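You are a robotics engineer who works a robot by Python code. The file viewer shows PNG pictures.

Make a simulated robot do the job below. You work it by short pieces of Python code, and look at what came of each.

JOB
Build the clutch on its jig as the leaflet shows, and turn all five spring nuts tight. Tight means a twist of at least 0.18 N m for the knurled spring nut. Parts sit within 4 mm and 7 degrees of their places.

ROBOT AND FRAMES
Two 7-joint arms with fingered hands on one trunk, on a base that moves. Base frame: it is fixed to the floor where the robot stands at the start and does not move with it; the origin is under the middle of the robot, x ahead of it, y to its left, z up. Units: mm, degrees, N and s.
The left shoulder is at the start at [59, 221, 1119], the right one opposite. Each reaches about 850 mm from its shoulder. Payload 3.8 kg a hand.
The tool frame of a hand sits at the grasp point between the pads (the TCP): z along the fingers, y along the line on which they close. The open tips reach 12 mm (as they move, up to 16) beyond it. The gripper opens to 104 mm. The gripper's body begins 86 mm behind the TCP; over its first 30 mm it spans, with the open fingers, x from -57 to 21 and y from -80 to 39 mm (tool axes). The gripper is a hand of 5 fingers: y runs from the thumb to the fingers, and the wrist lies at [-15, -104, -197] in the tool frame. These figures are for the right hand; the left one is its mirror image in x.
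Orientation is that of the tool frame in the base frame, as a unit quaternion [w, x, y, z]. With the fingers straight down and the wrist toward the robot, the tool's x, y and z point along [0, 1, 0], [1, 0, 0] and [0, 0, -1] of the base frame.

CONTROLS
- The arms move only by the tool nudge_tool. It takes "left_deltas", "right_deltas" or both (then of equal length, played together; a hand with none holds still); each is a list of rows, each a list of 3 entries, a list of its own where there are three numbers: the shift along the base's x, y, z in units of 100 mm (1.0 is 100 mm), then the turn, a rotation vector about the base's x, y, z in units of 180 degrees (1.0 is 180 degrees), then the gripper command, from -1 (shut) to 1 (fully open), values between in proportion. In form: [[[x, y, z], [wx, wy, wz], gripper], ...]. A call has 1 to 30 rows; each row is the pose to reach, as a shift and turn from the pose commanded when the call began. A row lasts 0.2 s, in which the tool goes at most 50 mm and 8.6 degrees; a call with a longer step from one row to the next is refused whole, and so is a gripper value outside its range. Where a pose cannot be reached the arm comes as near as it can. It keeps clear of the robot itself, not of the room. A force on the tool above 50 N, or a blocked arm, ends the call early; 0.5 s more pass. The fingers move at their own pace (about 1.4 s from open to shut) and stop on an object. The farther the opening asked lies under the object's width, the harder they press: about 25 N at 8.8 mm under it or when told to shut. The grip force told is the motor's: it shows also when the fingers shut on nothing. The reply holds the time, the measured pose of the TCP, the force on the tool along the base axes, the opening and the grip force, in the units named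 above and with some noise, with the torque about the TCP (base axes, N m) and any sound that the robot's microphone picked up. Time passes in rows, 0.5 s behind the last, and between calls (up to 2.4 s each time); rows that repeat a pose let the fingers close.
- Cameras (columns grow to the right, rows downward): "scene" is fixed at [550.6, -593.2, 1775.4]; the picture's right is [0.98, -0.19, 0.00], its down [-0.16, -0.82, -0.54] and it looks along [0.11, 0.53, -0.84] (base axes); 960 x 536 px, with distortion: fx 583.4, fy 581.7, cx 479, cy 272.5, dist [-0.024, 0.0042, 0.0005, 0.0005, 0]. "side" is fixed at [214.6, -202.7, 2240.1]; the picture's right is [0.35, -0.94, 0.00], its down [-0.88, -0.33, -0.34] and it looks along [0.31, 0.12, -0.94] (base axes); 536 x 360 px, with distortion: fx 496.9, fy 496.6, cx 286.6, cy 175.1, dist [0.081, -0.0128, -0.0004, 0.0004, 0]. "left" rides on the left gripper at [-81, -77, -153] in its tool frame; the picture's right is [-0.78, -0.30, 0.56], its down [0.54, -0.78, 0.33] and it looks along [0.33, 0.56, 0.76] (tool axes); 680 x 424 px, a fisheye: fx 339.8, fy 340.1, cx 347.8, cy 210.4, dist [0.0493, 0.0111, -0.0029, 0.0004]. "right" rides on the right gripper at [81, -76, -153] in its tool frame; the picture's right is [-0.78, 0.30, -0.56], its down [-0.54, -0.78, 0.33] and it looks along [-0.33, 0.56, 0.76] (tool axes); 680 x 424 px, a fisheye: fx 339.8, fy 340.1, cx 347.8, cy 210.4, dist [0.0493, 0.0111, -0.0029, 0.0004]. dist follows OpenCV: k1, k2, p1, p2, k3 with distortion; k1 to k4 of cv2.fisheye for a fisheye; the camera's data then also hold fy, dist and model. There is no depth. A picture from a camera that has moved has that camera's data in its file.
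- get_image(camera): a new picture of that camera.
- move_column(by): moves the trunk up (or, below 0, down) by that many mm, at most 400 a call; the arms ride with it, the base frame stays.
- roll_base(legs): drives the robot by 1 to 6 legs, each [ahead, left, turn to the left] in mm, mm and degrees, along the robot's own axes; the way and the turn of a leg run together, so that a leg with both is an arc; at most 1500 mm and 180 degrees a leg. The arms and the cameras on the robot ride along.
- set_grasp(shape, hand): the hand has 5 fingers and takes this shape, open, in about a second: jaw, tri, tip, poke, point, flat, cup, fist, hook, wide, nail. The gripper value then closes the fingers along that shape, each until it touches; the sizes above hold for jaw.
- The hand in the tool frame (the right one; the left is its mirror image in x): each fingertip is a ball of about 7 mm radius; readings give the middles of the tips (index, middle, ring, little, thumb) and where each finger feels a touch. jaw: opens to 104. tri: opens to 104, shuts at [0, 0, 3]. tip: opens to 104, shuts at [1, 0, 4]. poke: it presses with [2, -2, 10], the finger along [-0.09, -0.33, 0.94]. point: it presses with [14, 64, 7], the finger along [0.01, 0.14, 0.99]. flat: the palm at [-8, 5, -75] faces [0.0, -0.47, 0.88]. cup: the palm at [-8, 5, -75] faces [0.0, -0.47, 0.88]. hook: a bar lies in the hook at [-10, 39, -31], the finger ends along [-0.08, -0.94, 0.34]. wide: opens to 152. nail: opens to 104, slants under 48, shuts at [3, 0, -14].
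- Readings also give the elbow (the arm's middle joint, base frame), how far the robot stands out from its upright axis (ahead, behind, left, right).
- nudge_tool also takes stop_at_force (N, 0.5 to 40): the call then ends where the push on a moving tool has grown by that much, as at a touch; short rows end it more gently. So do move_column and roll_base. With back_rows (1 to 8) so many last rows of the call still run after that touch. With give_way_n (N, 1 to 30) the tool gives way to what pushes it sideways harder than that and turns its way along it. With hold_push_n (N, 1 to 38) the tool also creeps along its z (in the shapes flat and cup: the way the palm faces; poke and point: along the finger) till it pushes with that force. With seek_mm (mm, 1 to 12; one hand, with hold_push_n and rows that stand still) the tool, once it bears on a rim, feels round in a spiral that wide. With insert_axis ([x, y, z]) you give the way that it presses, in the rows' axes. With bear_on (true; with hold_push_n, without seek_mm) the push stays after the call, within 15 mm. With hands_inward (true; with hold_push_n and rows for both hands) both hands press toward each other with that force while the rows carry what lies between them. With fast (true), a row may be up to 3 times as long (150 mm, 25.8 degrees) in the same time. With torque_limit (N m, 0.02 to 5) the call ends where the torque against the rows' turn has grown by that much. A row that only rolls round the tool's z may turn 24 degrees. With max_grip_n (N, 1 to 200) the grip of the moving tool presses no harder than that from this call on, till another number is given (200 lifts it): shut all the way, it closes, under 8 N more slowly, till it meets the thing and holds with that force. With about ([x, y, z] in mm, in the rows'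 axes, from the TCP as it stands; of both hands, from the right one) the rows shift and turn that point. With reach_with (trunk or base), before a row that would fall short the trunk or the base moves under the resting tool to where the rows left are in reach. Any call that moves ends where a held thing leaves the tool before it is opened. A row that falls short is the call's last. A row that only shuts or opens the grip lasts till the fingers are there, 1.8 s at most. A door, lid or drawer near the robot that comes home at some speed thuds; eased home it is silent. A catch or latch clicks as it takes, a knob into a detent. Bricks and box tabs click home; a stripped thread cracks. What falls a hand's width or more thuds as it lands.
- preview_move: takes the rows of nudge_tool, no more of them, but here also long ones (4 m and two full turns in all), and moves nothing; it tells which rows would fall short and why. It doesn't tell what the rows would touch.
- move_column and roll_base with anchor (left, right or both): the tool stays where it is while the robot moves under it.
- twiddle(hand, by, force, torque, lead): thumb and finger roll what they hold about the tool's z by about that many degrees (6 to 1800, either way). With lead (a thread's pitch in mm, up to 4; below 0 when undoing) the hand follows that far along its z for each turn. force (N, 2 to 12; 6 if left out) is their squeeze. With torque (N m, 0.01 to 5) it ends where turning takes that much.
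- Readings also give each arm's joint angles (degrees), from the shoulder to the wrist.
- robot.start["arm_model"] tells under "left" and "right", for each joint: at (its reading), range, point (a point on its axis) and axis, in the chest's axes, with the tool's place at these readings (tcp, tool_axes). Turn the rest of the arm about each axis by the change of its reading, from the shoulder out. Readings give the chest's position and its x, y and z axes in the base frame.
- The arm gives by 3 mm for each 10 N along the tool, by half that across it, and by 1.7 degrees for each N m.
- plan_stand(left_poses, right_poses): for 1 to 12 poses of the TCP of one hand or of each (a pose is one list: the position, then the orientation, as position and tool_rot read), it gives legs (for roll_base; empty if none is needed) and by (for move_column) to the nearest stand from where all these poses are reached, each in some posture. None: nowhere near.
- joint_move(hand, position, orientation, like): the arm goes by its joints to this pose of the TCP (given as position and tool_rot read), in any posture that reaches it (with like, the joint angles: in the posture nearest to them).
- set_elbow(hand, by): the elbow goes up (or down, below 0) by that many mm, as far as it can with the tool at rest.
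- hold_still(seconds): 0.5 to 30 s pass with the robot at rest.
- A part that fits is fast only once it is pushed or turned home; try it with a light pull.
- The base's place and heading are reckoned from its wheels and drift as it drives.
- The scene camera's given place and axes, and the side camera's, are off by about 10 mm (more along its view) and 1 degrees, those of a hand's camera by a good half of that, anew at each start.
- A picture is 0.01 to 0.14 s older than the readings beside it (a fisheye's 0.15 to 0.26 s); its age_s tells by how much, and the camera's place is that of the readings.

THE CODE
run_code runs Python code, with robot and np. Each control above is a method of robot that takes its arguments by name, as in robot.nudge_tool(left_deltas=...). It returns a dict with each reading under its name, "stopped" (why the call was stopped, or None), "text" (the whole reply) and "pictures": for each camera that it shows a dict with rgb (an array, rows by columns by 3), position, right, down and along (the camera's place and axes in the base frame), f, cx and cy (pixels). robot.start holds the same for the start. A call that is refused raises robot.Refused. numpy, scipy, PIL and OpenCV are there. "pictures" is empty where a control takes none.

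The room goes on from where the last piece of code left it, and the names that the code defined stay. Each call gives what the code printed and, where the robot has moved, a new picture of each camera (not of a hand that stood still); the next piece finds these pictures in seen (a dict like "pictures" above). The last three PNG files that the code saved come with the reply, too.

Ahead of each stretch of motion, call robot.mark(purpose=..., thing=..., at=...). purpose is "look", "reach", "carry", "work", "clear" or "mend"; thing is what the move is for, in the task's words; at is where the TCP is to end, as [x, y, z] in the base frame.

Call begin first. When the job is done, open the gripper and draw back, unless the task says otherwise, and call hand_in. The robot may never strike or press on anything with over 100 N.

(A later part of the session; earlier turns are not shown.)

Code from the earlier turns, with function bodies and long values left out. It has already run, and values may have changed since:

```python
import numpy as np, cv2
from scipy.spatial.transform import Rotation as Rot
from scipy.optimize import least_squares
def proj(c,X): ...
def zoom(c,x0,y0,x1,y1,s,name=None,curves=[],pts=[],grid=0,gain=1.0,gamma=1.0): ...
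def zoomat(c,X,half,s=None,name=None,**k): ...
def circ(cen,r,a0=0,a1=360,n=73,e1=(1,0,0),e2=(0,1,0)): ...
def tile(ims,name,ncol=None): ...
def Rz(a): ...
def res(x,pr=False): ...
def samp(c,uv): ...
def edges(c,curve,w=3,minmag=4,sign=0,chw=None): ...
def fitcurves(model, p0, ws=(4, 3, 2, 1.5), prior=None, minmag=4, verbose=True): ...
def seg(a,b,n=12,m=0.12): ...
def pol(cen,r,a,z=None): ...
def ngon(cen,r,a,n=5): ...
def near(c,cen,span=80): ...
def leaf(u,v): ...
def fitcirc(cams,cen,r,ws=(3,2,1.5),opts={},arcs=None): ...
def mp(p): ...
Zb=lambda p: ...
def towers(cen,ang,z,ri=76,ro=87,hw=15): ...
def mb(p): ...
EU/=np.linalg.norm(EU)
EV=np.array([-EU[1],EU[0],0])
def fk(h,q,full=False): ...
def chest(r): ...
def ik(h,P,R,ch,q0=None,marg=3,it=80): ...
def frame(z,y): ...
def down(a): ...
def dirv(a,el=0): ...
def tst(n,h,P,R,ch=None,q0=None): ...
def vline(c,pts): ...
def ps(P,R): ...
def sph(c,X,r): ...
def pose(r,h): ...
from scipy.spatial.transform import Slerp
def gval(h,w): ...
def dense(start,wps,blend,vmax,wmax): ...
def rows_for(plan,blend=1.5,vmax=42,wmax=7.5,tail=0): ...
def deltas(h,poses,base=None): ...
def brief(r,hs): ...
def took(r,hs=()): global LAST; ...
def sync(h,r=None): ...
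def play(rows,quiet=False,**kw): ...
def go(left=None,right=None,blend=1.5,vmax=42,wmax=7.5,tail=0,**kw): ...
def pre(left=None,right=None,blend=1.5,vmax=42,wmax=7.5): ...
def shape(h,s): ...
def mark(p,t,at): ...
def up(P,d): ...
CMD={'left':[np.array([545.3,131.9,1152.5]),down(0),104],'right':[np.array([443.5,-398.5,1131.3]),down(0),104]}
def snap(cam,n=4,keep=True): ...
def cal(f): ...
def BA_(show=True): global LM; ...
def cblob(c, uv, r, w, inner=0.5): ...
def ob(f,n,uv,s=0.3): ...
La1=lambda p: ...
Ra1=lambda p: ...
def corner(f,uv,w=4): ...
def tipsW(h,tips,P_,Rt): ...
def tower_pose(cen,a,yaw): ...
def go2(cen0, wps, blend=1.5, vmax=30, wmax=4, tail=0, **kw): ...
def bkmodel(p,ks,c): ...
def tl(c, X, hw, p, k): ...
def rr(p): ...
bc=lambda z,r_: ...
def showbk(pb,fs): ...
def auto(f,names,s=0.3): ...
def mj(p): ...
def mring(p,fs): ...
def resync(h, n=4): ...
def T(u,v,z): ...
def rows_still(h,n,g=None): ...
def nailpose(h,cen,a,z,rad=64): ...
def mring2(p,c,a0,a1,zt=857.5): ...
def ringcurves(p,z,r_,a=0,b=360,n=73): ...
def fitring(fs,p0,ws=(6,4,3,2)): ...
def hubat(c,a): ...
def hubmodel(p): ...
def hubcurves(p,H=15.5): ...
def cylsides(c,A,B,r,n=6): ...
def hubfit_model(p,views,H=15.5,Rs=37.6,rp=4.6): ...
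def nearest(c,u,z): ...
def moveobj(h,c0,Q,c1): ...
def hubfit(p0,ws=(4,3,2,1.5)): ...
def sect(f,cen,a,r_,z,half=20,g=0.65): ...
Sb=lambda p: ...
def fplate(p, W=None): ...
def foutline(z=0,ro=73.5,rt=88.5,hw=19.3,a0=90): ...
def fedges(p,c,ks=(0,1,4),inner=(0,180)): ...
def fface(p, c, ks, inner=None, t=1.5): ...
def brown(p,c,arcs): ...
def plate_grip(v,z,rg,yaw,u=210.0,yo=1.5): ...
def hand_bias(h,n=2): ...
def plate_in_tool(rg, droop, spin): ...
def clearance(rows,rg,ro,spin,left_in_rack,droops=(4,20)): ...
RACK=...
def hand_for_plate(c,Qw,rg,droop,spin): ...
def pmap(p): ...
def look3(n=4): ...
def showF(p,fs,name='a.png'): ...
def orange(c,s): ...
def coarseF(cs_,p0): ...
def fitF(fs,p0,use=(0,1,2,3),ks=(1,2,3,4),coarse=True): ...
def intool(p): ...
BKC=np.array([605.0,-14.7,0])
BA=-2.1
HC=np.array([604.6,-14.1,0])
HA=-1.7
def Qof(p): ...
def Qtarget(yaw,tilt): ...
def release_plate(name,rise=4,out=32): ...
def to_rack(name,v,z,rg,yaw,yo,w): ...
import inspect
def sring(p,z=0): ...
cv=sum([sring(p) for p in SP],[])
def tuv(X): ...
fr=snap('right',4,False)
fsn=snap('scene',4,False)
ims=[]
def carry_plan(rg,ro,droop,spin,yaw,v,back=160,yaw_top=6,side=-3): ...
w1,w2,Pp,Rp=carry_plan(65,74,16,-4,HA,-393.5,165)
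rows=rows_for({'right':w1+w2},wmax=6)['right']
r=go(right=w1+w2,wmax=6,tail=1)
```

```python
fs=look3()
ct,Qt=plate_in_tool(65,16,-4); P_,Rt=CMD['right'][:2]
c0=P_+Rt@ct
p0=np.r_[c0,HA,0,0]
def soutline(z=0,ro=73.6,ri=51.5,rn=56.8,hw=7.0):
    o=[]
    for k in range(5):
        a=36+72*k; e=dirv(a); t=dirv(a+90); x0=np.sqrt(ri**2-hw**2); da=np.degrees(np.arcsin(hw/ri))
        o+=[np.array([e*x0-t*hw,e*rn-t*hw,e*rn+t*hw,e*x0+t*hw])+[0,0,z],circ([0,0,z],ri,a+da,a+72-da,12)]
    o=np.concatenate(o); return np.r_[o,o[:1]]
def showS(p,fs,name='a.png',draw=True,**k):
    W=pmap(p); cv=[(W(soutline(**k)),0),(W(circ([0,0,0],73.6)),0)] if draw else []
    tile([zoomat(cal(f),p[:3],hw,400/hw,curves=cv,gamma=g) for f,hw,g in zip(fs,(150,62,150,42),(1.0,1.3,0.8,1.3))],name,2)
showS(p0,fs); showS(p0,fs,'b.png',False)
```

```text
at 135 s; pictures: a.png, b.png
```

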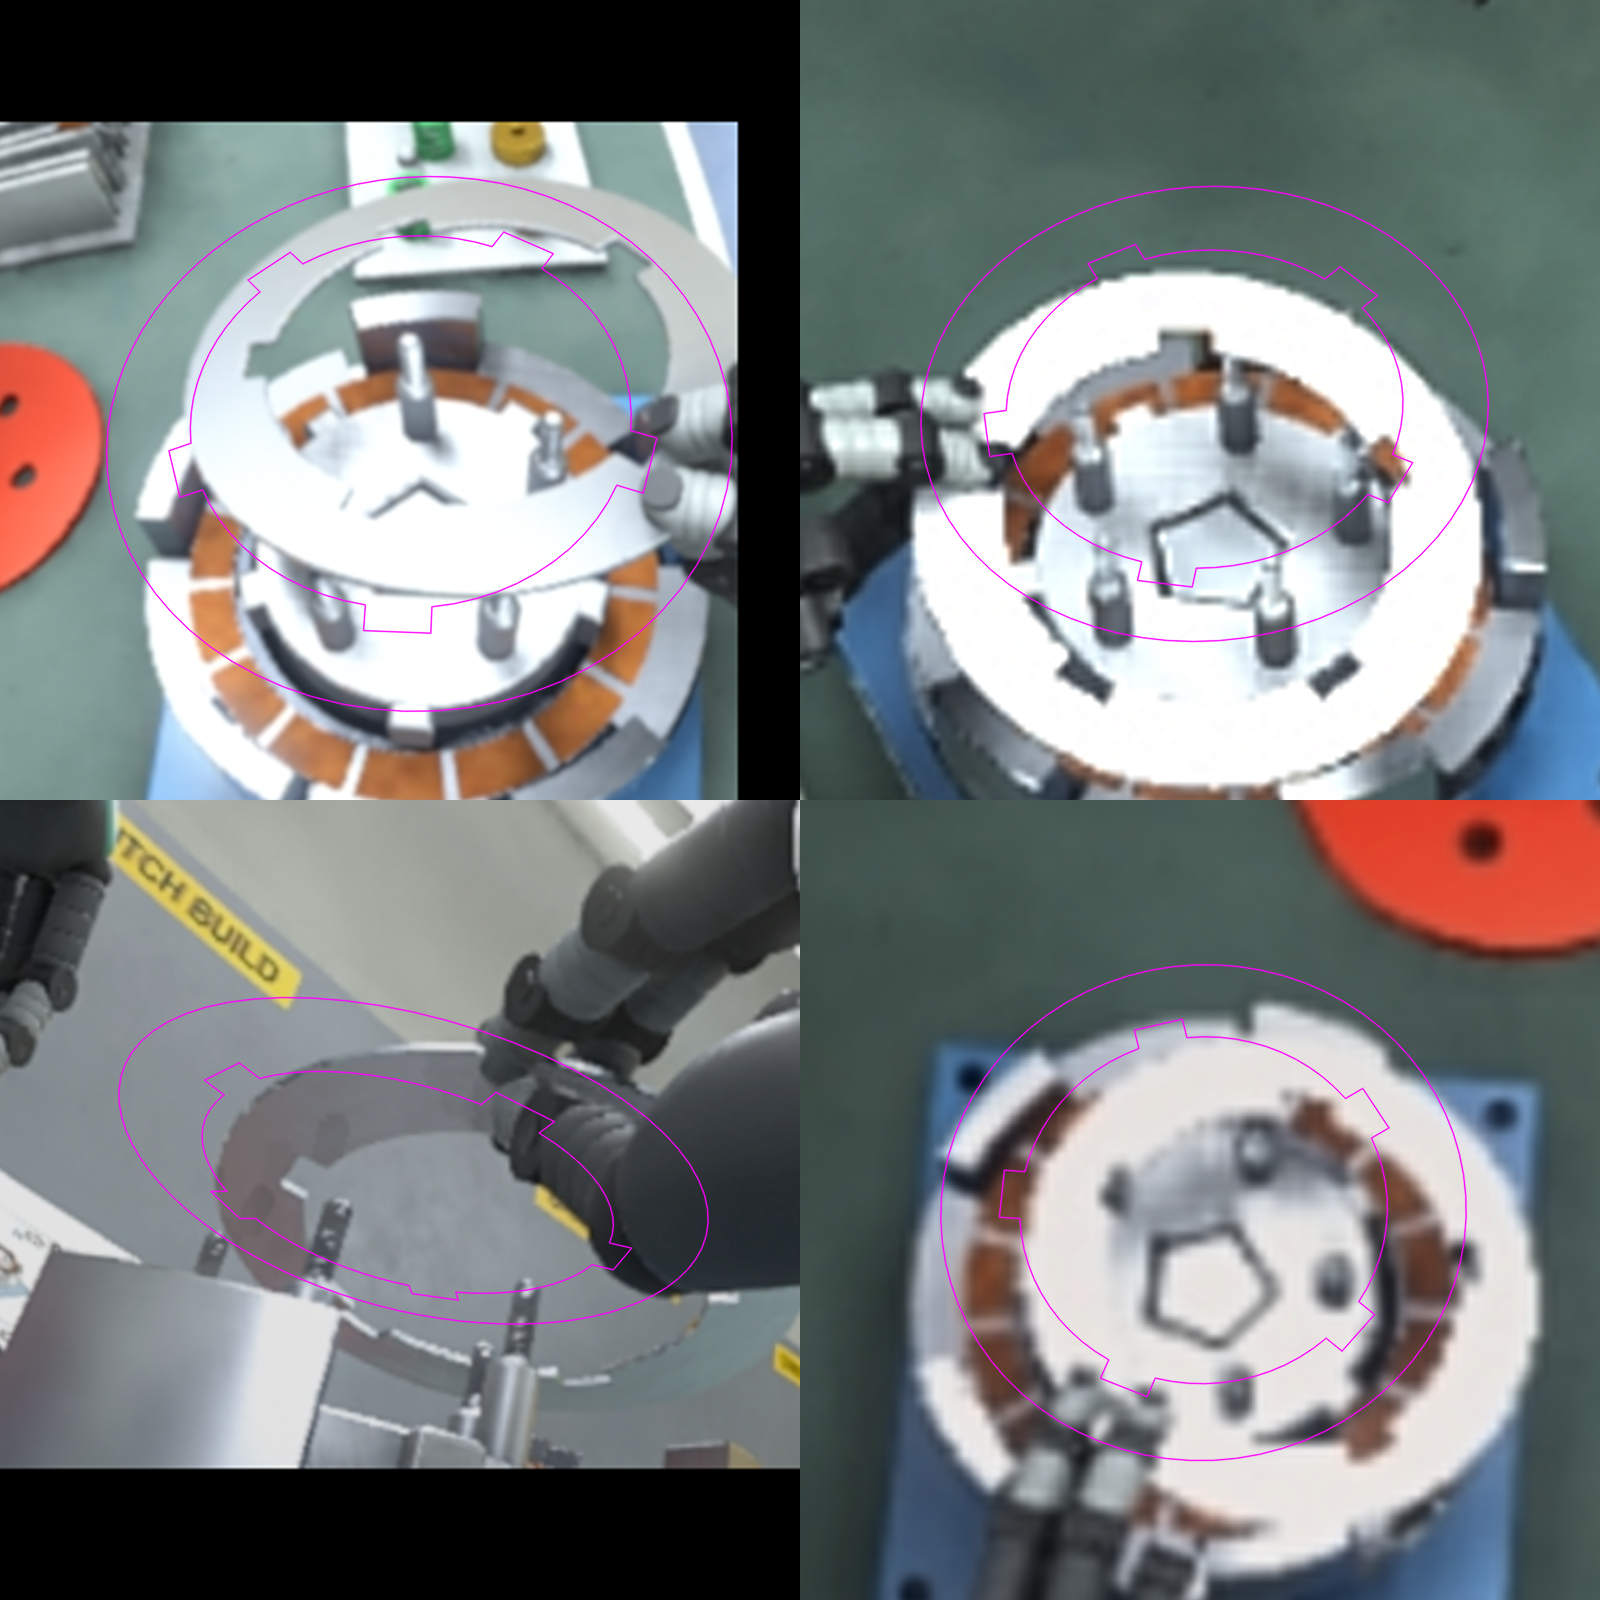

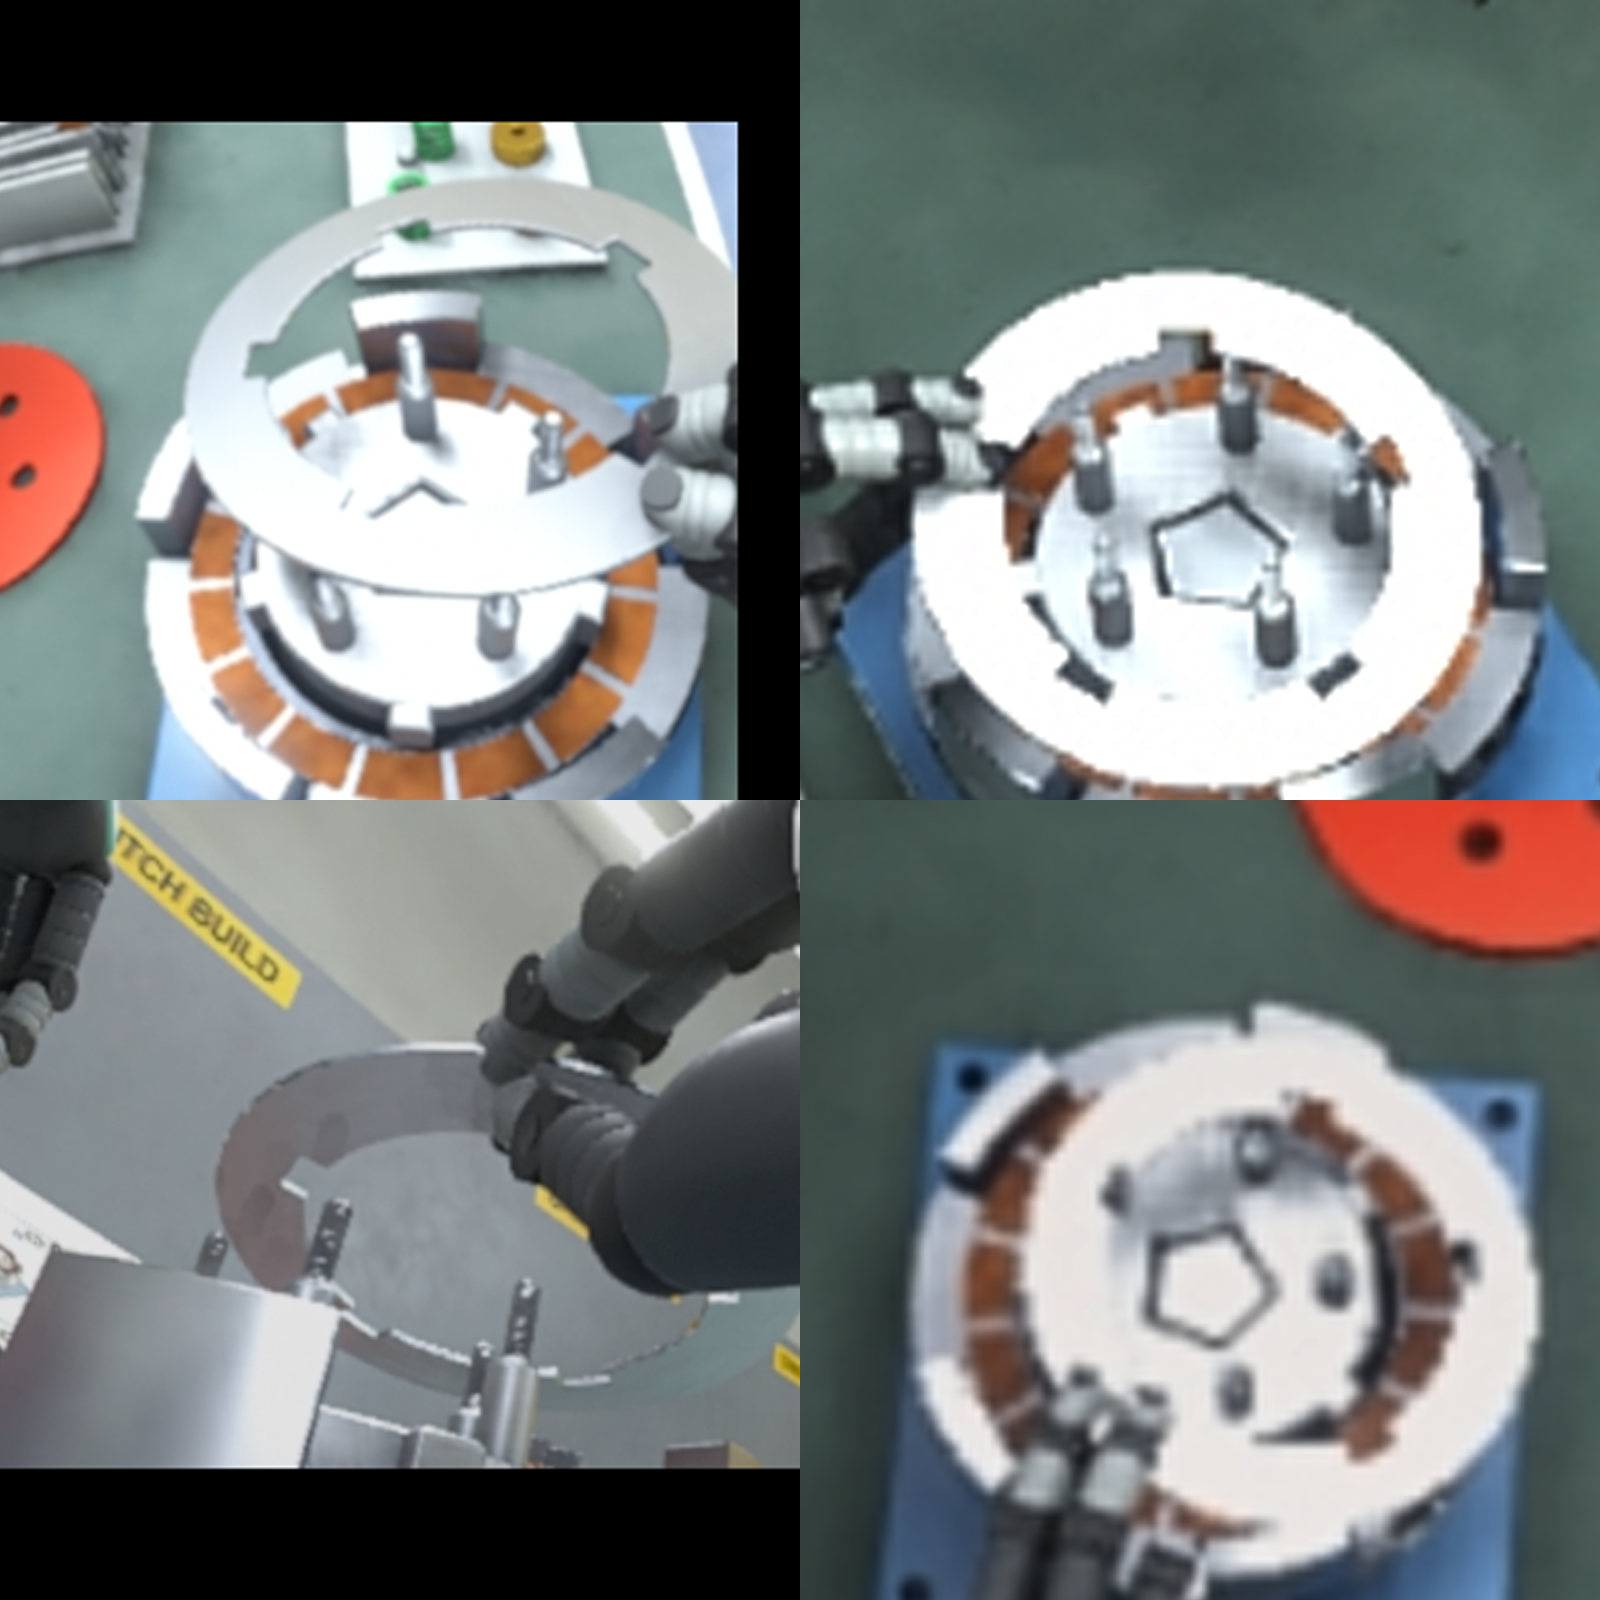

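```python
def unz(c,X,hw,pt,tile_i):
    s=400/hw; u0=np.round(proj(c,X)[0]); off=np.array([(tile_i%2)*800,(tile_i//2)*800])
    return u0+(np.array(pt)-off-400)/s-0.5
cs_=[cal(f) for f in fs]
obs=[(0,150,36,(252,360)),(0,150,324,(405,226)),(0,150,252,(635,251)),(1,62,108,(1185,331)),(1,62,36,(1398,458)),(1,62,324,(1343,682)),(1,62,252,(1080,686)),(3,42,36,(1318,1100)),(3,42,324,(1478,1262)),(3,42,252,(1378,1455)),(2,150,108,(292,1168))]
def rs(p):
    W=pmap(p); return np.concatenate([proj(cs_[i],W(pol([0,0,0],56.8,a)))[0]-unz(cs_[i],p0[:3],hw,pt,i) for i,hw,a,pt in obs])
s=least_squares(rs,p0+[0,-20,0,-20,0,0],loss='soft_l1'); p1=s.x; print(p1,rs(p1).round(1))
def smodel(cs_,use=(0,1,2,3),free=False):
    def m(p):
        ro,ri,rn,hw=(p[6:10] if free else SD); W=pmap(p); o=[]
        for i in use:
            c=cs_[i]; sg=np.sign((c['position']-p[:3])@(W([0,0,1])-W([0,0,0]))[0]); a0=np.degrees(np.arctan2(*(c['position']-p[:3])[1::-1]))-p[3]
            for a in np.arange(-150,150,20.):
                nearside=np.cos(np.radians(a+10-a0))>0
                o.append((c,W(circ([0,0,sg*(-1 if nearside else 1)],ro,a,a+20,6))))
            for k in range(5):
                a=36+72*k; e=dirv(a); t=dirv(a+90); da=np.degrees(np.arcsin(hw/ri))
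                nearside=np.cos(np.radians(a+36-a0))>0
                o.append((c,W(circ([0,0,sg*(1 if nearside else -1)],ri,a+da+3,a+72-da-3,14))))
                if k==2: continue
                o.append((c,W(seg(e*rn-t*hw,e*rn+t*hw,4,0.25))))
                for s_ in (-1,1): o.append((c,W(seg(e*(ri-0.5)+s_*t*hw,e*rn+s_*t*hw,4,0.3))))
        return o
    return m
pS=fitcurves(smodel(cs_,free=True),np.r_[p1,73.6,51.5,56.8,7.0],(3,2,1.5,1.5))
print(pS); showS(pS,fs,ri=pS[7],rn=pS[8],hw=pS[9])
```

```text
[598.08 -42.92 979.35 -24.22   8.66   7.57] [-0.6  0.4 -0.2  0.1  0.2  0.3 -0.2 -0.1 -0.3  0.4 -1.1 -0.3 -1.1 -0.6  0.6 -0.7  1.  -0.7  0.8 -0.9  0.8  0.3]
fit [598.37 -42.23 979.47 -23.66   9.17   6.65  73.86  50.89  57.15   7.07] n 660 med 0.31 inl 0.72
[598.37 -42.23 979.47 -23.66   9.17   6.65  73.86  50.89  57.15   7.07]
at 135 s; pictures: a.png
```

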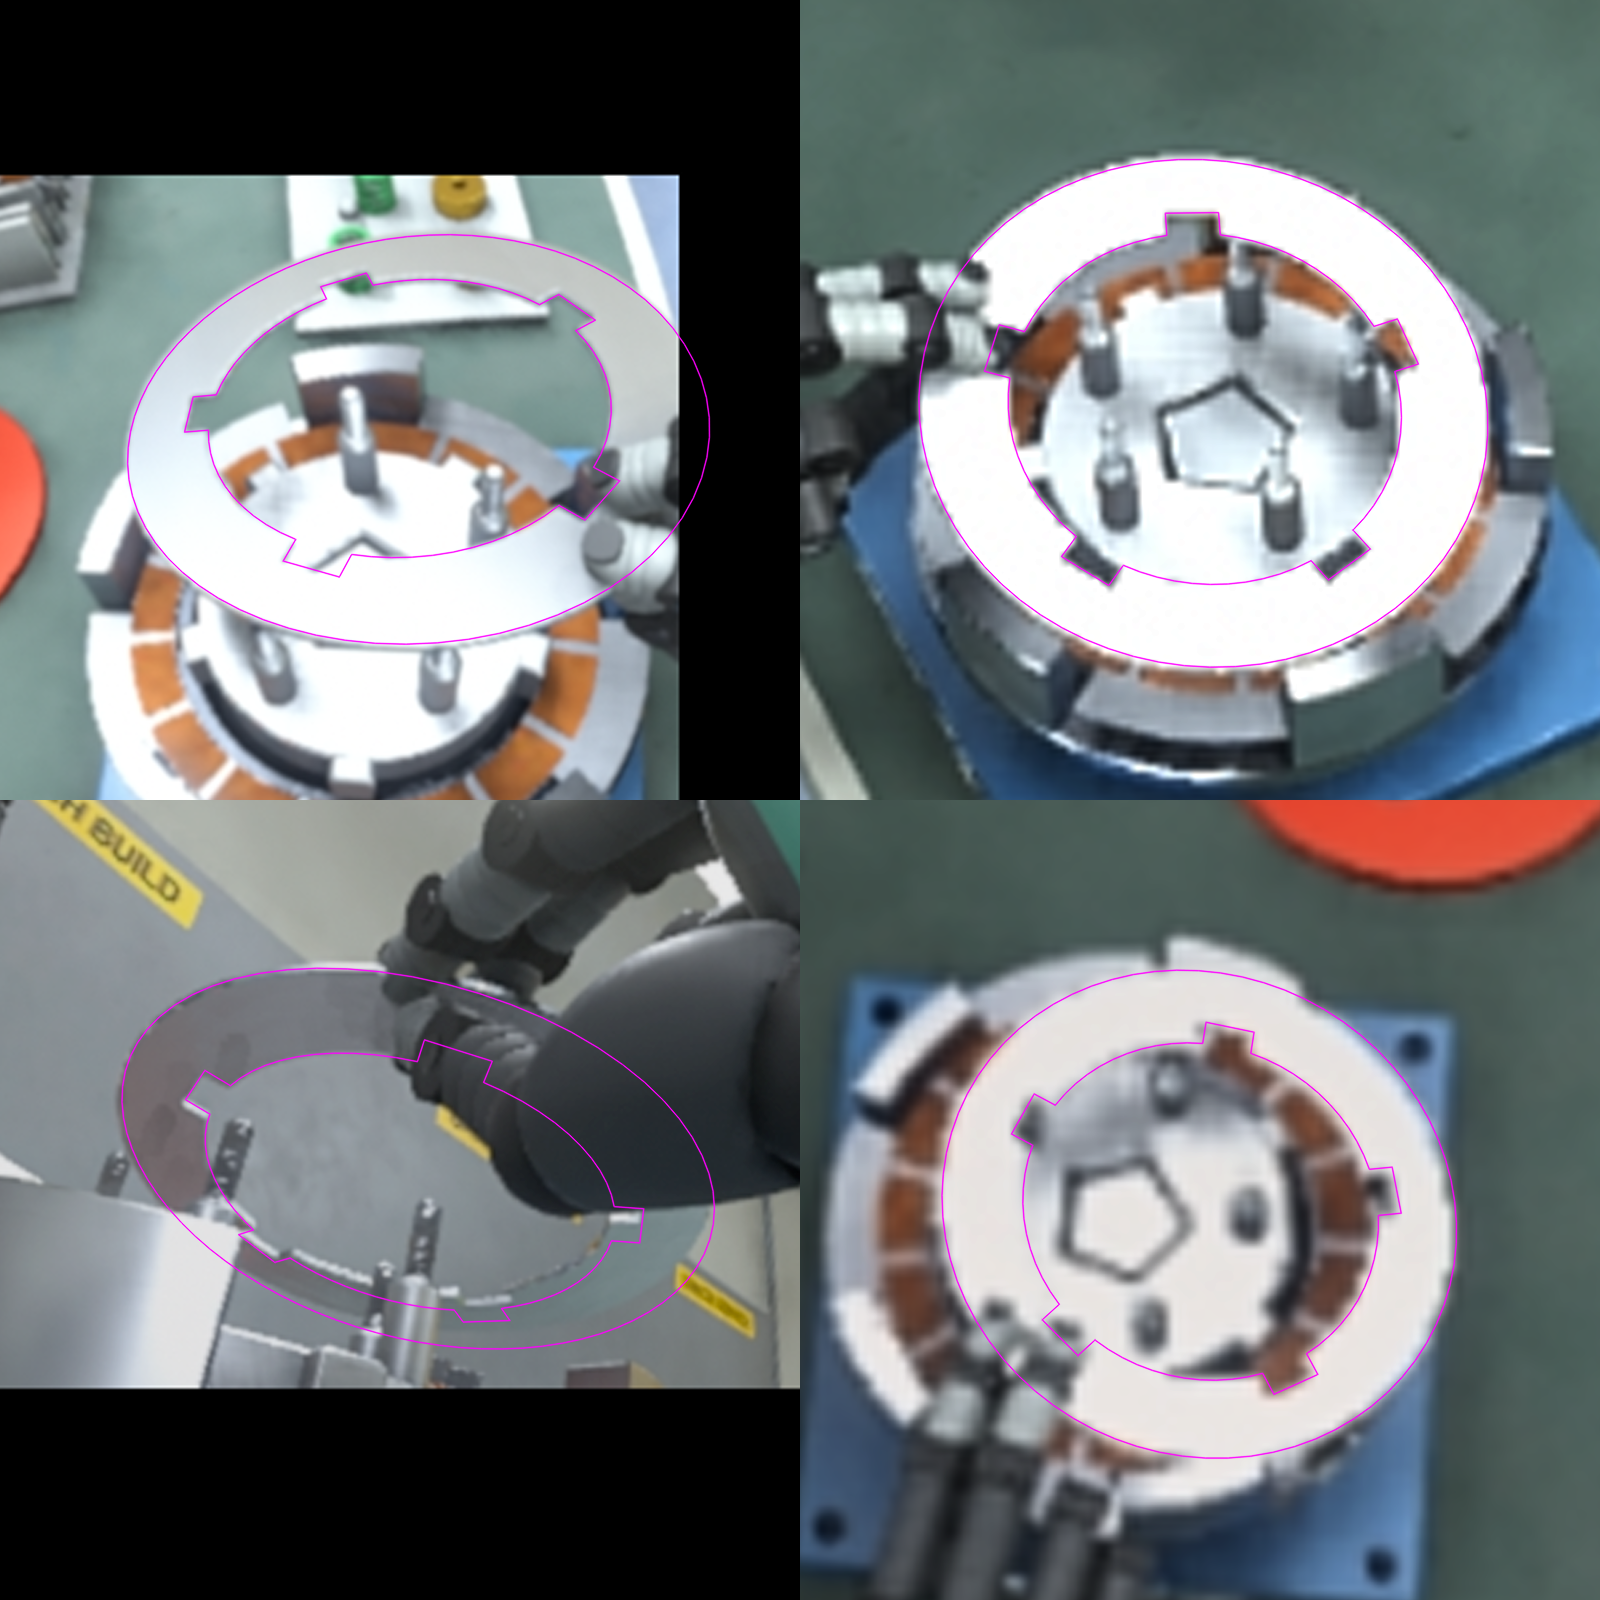

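```python
SD=(73.7,51.1,57.15,7.1)
def fitS(fs,p0,use=(0,1,3),ws=(3,2,1.5,1.5)):
    return fitcurves(smodel([cal(f) for f in fs],use),p0,ws)
def showS(p,fs,name='a.png',draw=True,extra=[]):
    W=pmap(p); cv=[(W(soutline(0,*SD)),0),(W(circ([0,0,0],SD[0])),0)] if draw else []
    tile([zoomat(cal(f),p[:3],hw,400/hw,curves=cv+extra,gamma=g) for f,hw,g in zip(fs,(150,62,150,42),(1.0,1.3,0.8,1.3))],name,2)
pS=fitS(fs,pS[:6]); print(intool(pS))
resync('right',1)
Q=Qtarget(HA,7.5)@Qof(pS).T
P1,R1=moveobj('right',pS[:3],Q,up(HC[:2].tolist()+[0],983)+dirv(HA)*1.0)
P2=up(P1,938-983)
print(P1,P2,R1)
def handclear(P,R):
    Hh=np.array([[81,-76,-153],[100,-90,-175],[-15,-104,-197],[0,-64,-160],[0,-50,-60],[-45,20,-86],[-25,-5,-65],[-37,-6,-70]])@R.T+P; U=tuv(Hh); o={}
    for q_,nm in zip(U,('cam','cam2','wrist','flange','thumb','hand','ring','little')):
        dt=np.hypot(max(-131-q_[0],0),max(q_[2]-851,0)); dj=np.hypot(max(np.hypot(q_[0],q_[1])-90,0),max(q_[2]-926,0)); o[nm]=(round(dt),round(dj))
    return o
print(handclear(up(P2,-15),R1))
pre(right=[(P1,R1,0,14),(up(P2,-15),None,0,12)],wmax=4);
```

```text
fit [598.49 -42.32 979.4  -23.73   9.13   6.64] n 574 med 0.3 inl 0.75
(array([-31.87, -26.69,  54.54]), array([ 10.11,  22.02, -29.34]))
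[538.57  -8.81 992.26] [538.57  -8.81 947.26] [[-0.42 -0.29  0.86]
 [ 0.9  -0.02  0.43]
 [-0.11  0.96  0.27]]
{'cam': (66, 120), 'cam2': (86, 144), 'wrist': (87, 130), 'flange': (65, 106), 'thumb': (17, 15), 'hand': (83, 57), 'ring': (62, 29), 'little': (61, 34)}
13 rows: every row is in reach
right fingertips at the last pose, as now bent (base frame): [[537.0, 0.0, 936.0], [544.0, -17.0, 937.0], [495.0, -60.0, 912.0], [496.0, -73.0, 911.0], [541.0, -7.0, 926.0]]
at 135 s; pictures: scene, side
```

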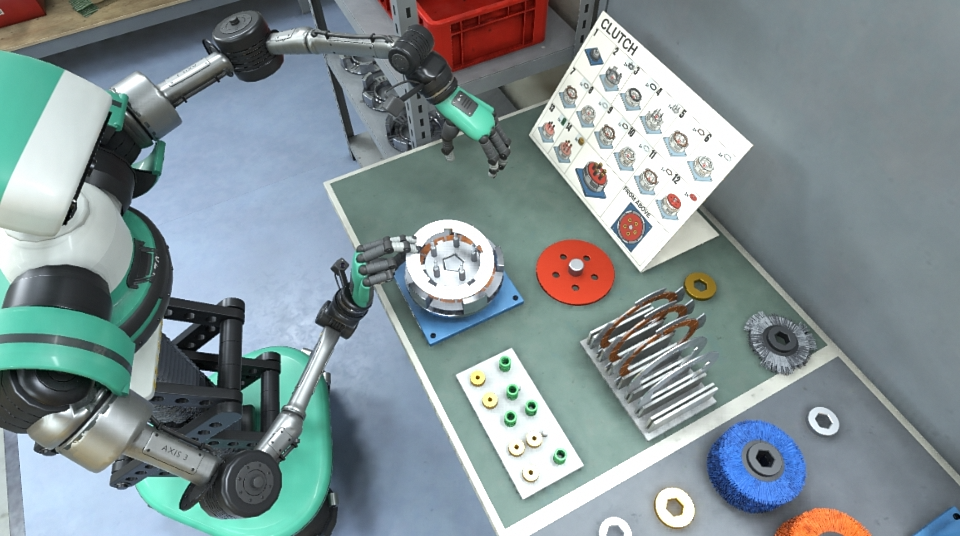

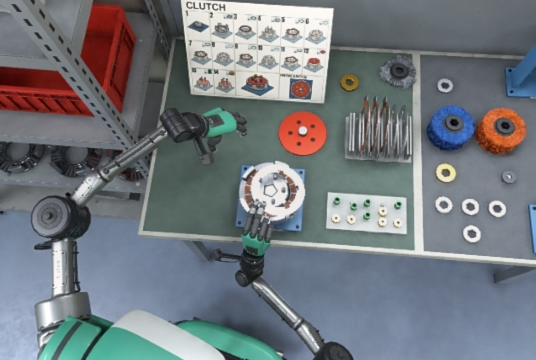

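```python
r=go(right=[(P1,R1,0,14),(up(P2,2),None,0,12)],wmax=4,tail=1)
print(r['right_fingertips'])
fs=look3()
pe=np.r_[HC[0]+1,HC[1],940,HA,0,7.5]
pS=fitS(fs,pe,ws=(5,3,2,1.5,1.5)); showS(pS,fs); print(intool(pS))
```

```text
t=137.8 stop=None
 right: P=[538.2  -9.  949.1] dP=[-0.37 -0.19 -0.16] dR=[ 0.19 -0.09 -0.32] F=[-0.4, -0.5, 2.0] M=[-0.06, 0.19, -0.01] w=0.1 gf=24.9 q=[53, 34, -83, 90, -113, -76, 142] el=[238, -358, 925]
  right_touch: [[10.3, 3.9, 1.4], [-6.7, 0.8, 2.0], None, None, [1.3, -1.7, 3.1]]
  right joints allow a turn about the tool's z of: [60.0, -150.0]
[[8.9, 5.4, 4.6], [-7.0, 3.4, 2.5], [-24.9, -4.7, -64.7], [-36.8, -6.0, -69.9], [2.6, -6.9, 2.0]]
fit [604.31 -10.79 937.79  -0.48   3.67   9.31] n 516 med 0.22 inl 0.88
(array([-27.9 , -29.87,  52.79]), array([ 14.42,  22.07, -29.52]))
at 138 s; pictures: scene, right, side, a.png
```

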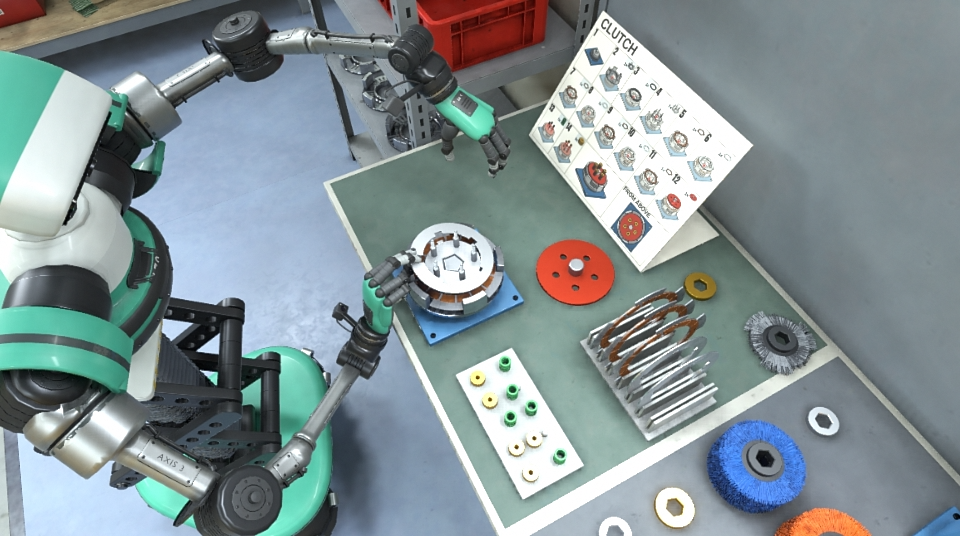

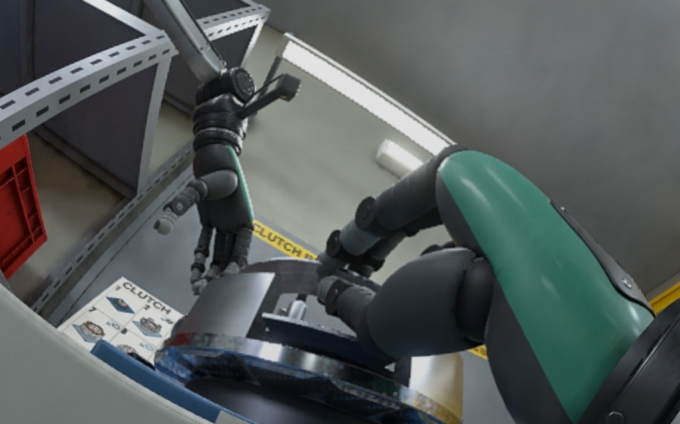

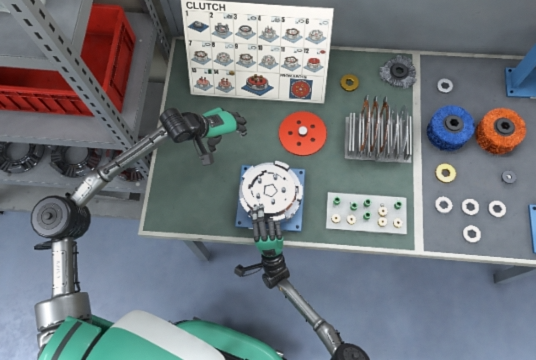

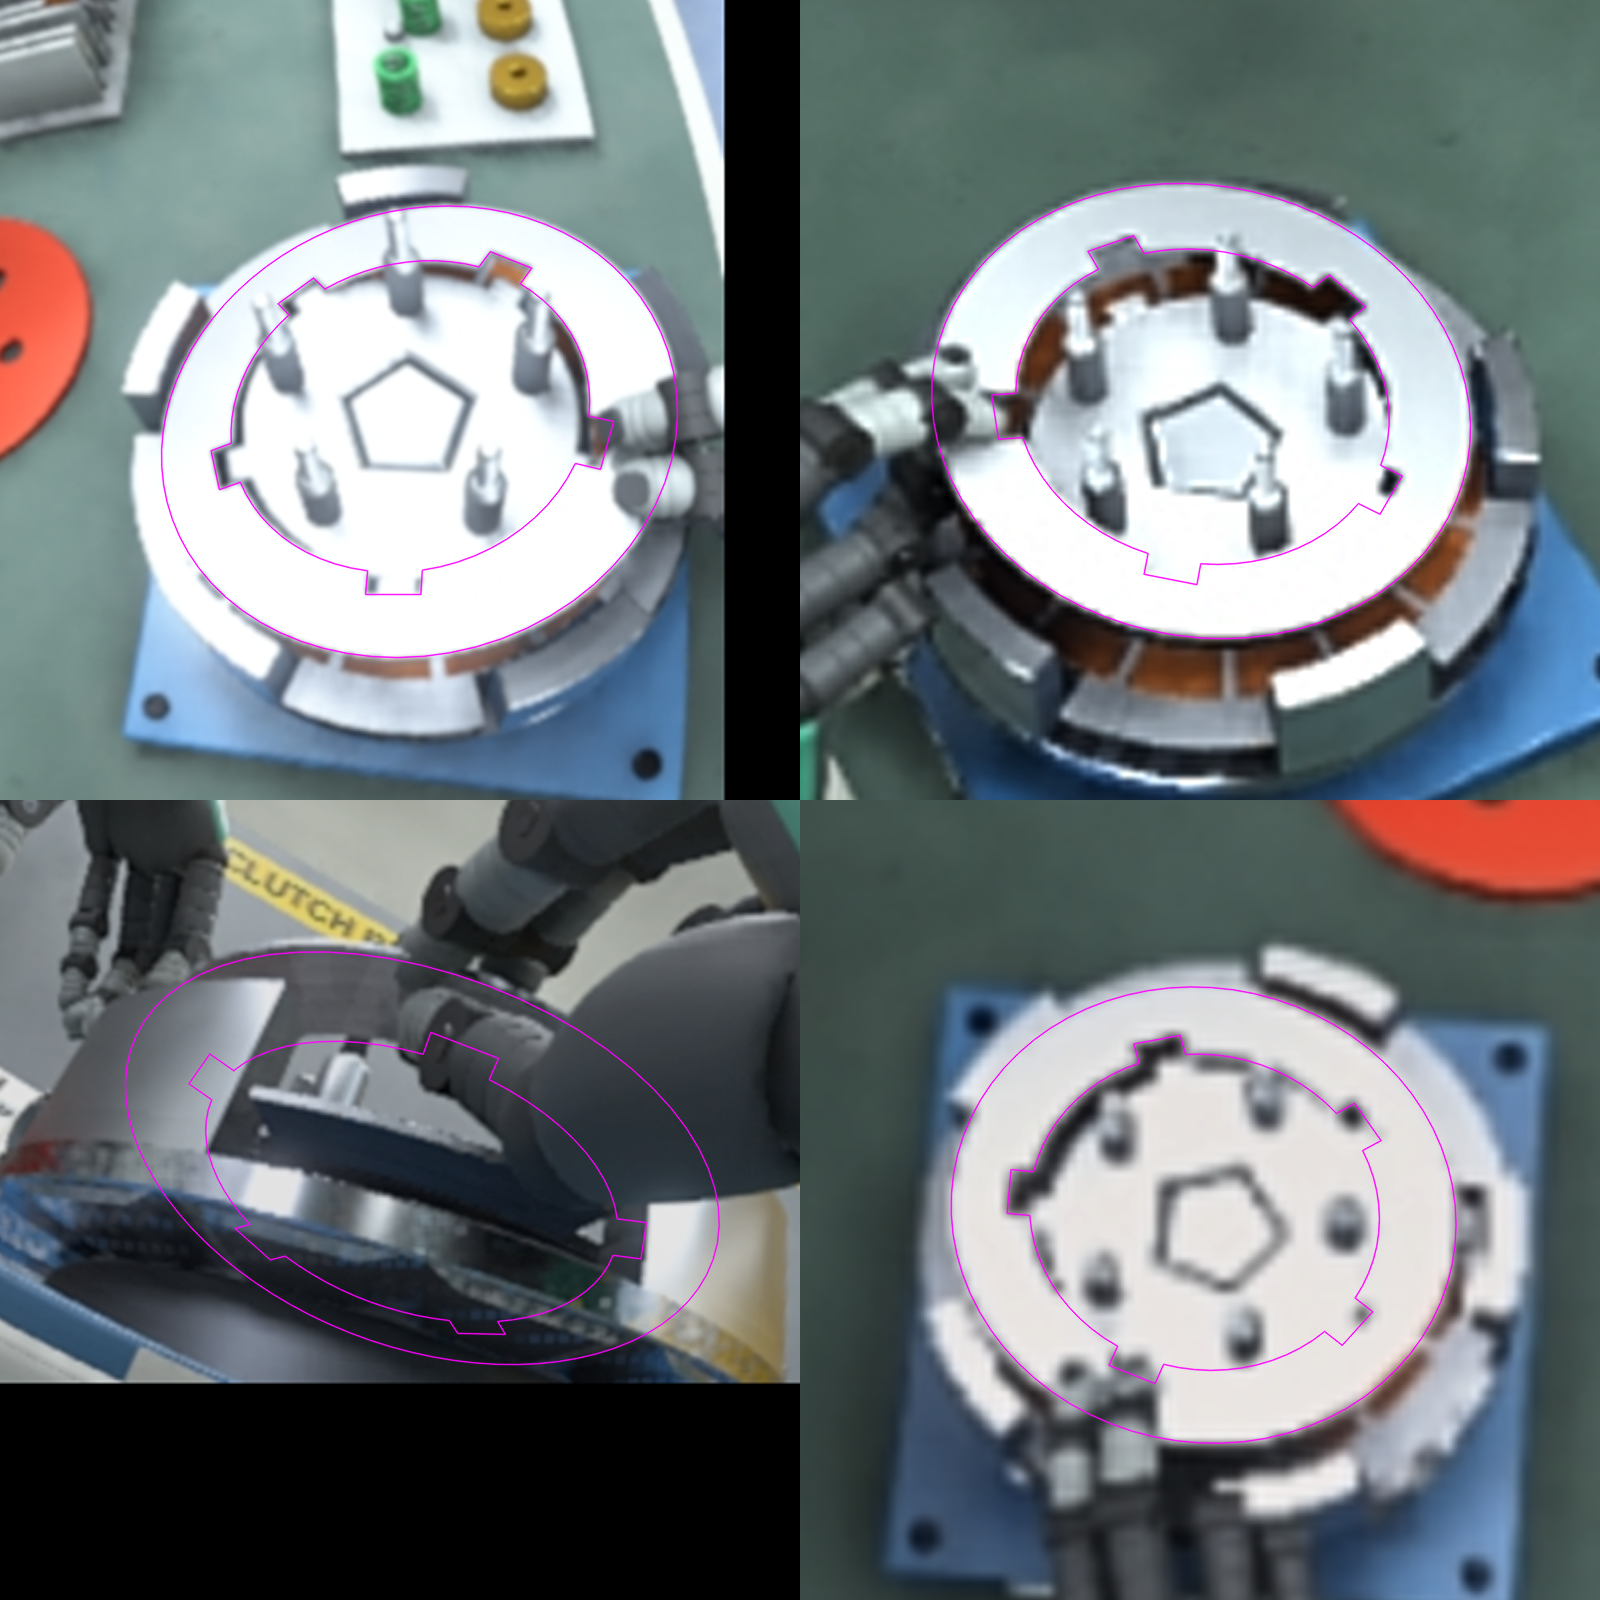

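```python
r=took(robot.hold_still(seconds=0.5)); brief(r,['right'])
f=snap('right',4,False); c=cal(f)
tw=[(t,1) for t in towers(np.r_[BKC[:2],BA])] if False else []
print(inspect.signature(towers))
def towercurves():
    o=[]
    for k in range(5):
        a=BA+72*k
        for z in (891,925.5):
            o.append((np.r_[circ(up(np.r_[BKC[:2],0],z),77.75,a-14.37,a+14.37,8),circ(up(np.r_[BKC[:2],0],z),89.7,a+14.37,a-14.37,8),[pol(up(np.r_[BKC[:2],0],z),77.75,a-14.37)]],1))
    return o
zoom(c,220,200,520,424,5,'a.png',curves=towercurves()[4:8],gamma=0.6);
```

```text
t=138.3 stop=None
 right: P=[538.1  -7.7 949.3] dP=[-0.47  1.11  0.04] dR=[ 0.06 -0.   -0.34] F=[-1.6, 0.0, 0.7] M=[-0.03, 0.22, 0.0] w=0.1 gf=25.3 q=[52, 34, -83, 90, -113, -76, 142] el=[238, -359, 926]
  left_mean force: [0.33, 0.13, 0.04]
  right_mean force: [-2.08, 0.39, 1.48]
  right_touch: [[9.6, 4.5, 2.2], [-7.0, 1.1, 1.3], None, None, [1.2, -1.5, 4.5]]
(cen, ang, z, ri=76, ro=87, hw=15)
at 138 s; pictures: scene, side, a.png
```

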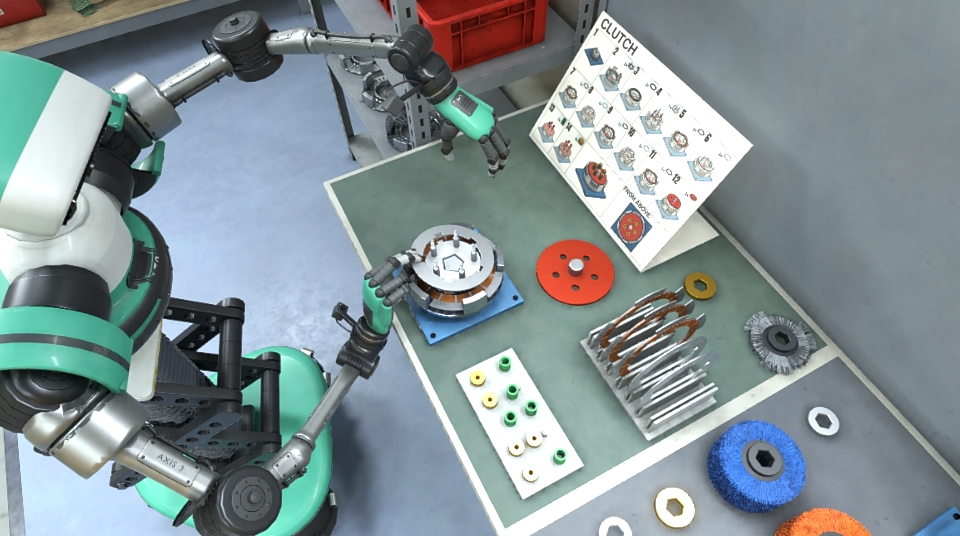

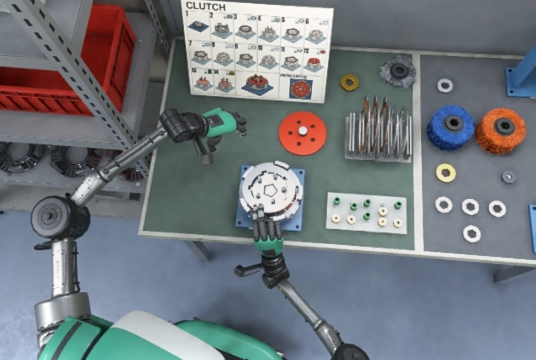

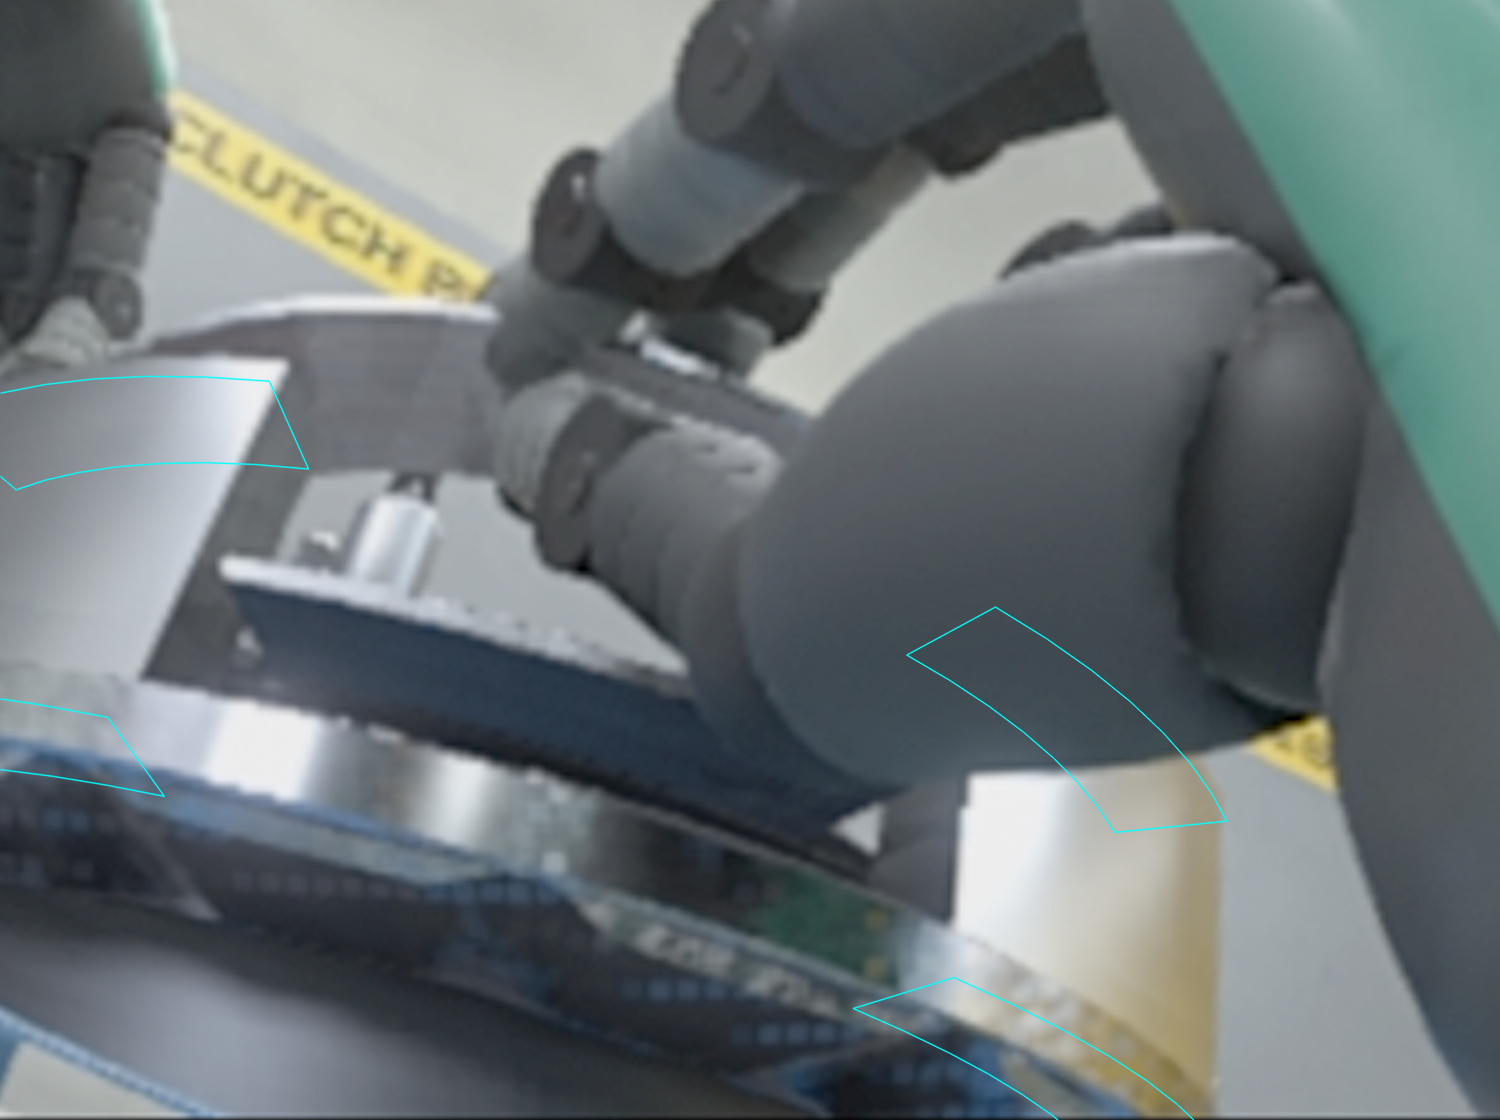

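```python
fs=look3()
pS=fitS(fs,pS,ws=(4,3,2,1.5,1.5)); print(intool(pS))
cs_=[cal(f) for f in fs]
def hubm(cs_):
    def m(p):
        return hubfit_model(np.r_[p[0],p[1],906.5,p[2],0,0],[(cs_[0],range(5),range(5),None),(cs_[1],range(5),range(5),None)],Rs=38,rp=5.2)
    return m
try:
    ph=fitcurves(hubm(cs_),np.r_[HC[0],HC[1],HA],(2,1.5)); 
except Exception as e: print(e)
print(HC,HA)
showS(pS,fs,extra=hubcurves(np.r_[HC[0],HC[1],906.5,HA,0,0]))
```

```text
fit [605.07 -11.18 938.96  -0.33  -1.45   8.67] n 559 med 0.35 inl 0.77
(array([-28.69, -28.96,  53.6 ]), array([  9.21,  23.91, -27.73]))
fit [604.6  -12.89  -1.97] n 197 med 0.27 inl 0.75
[604.6 -14.1   0. ] -1.7
at 138 s; pictures: a.png
```

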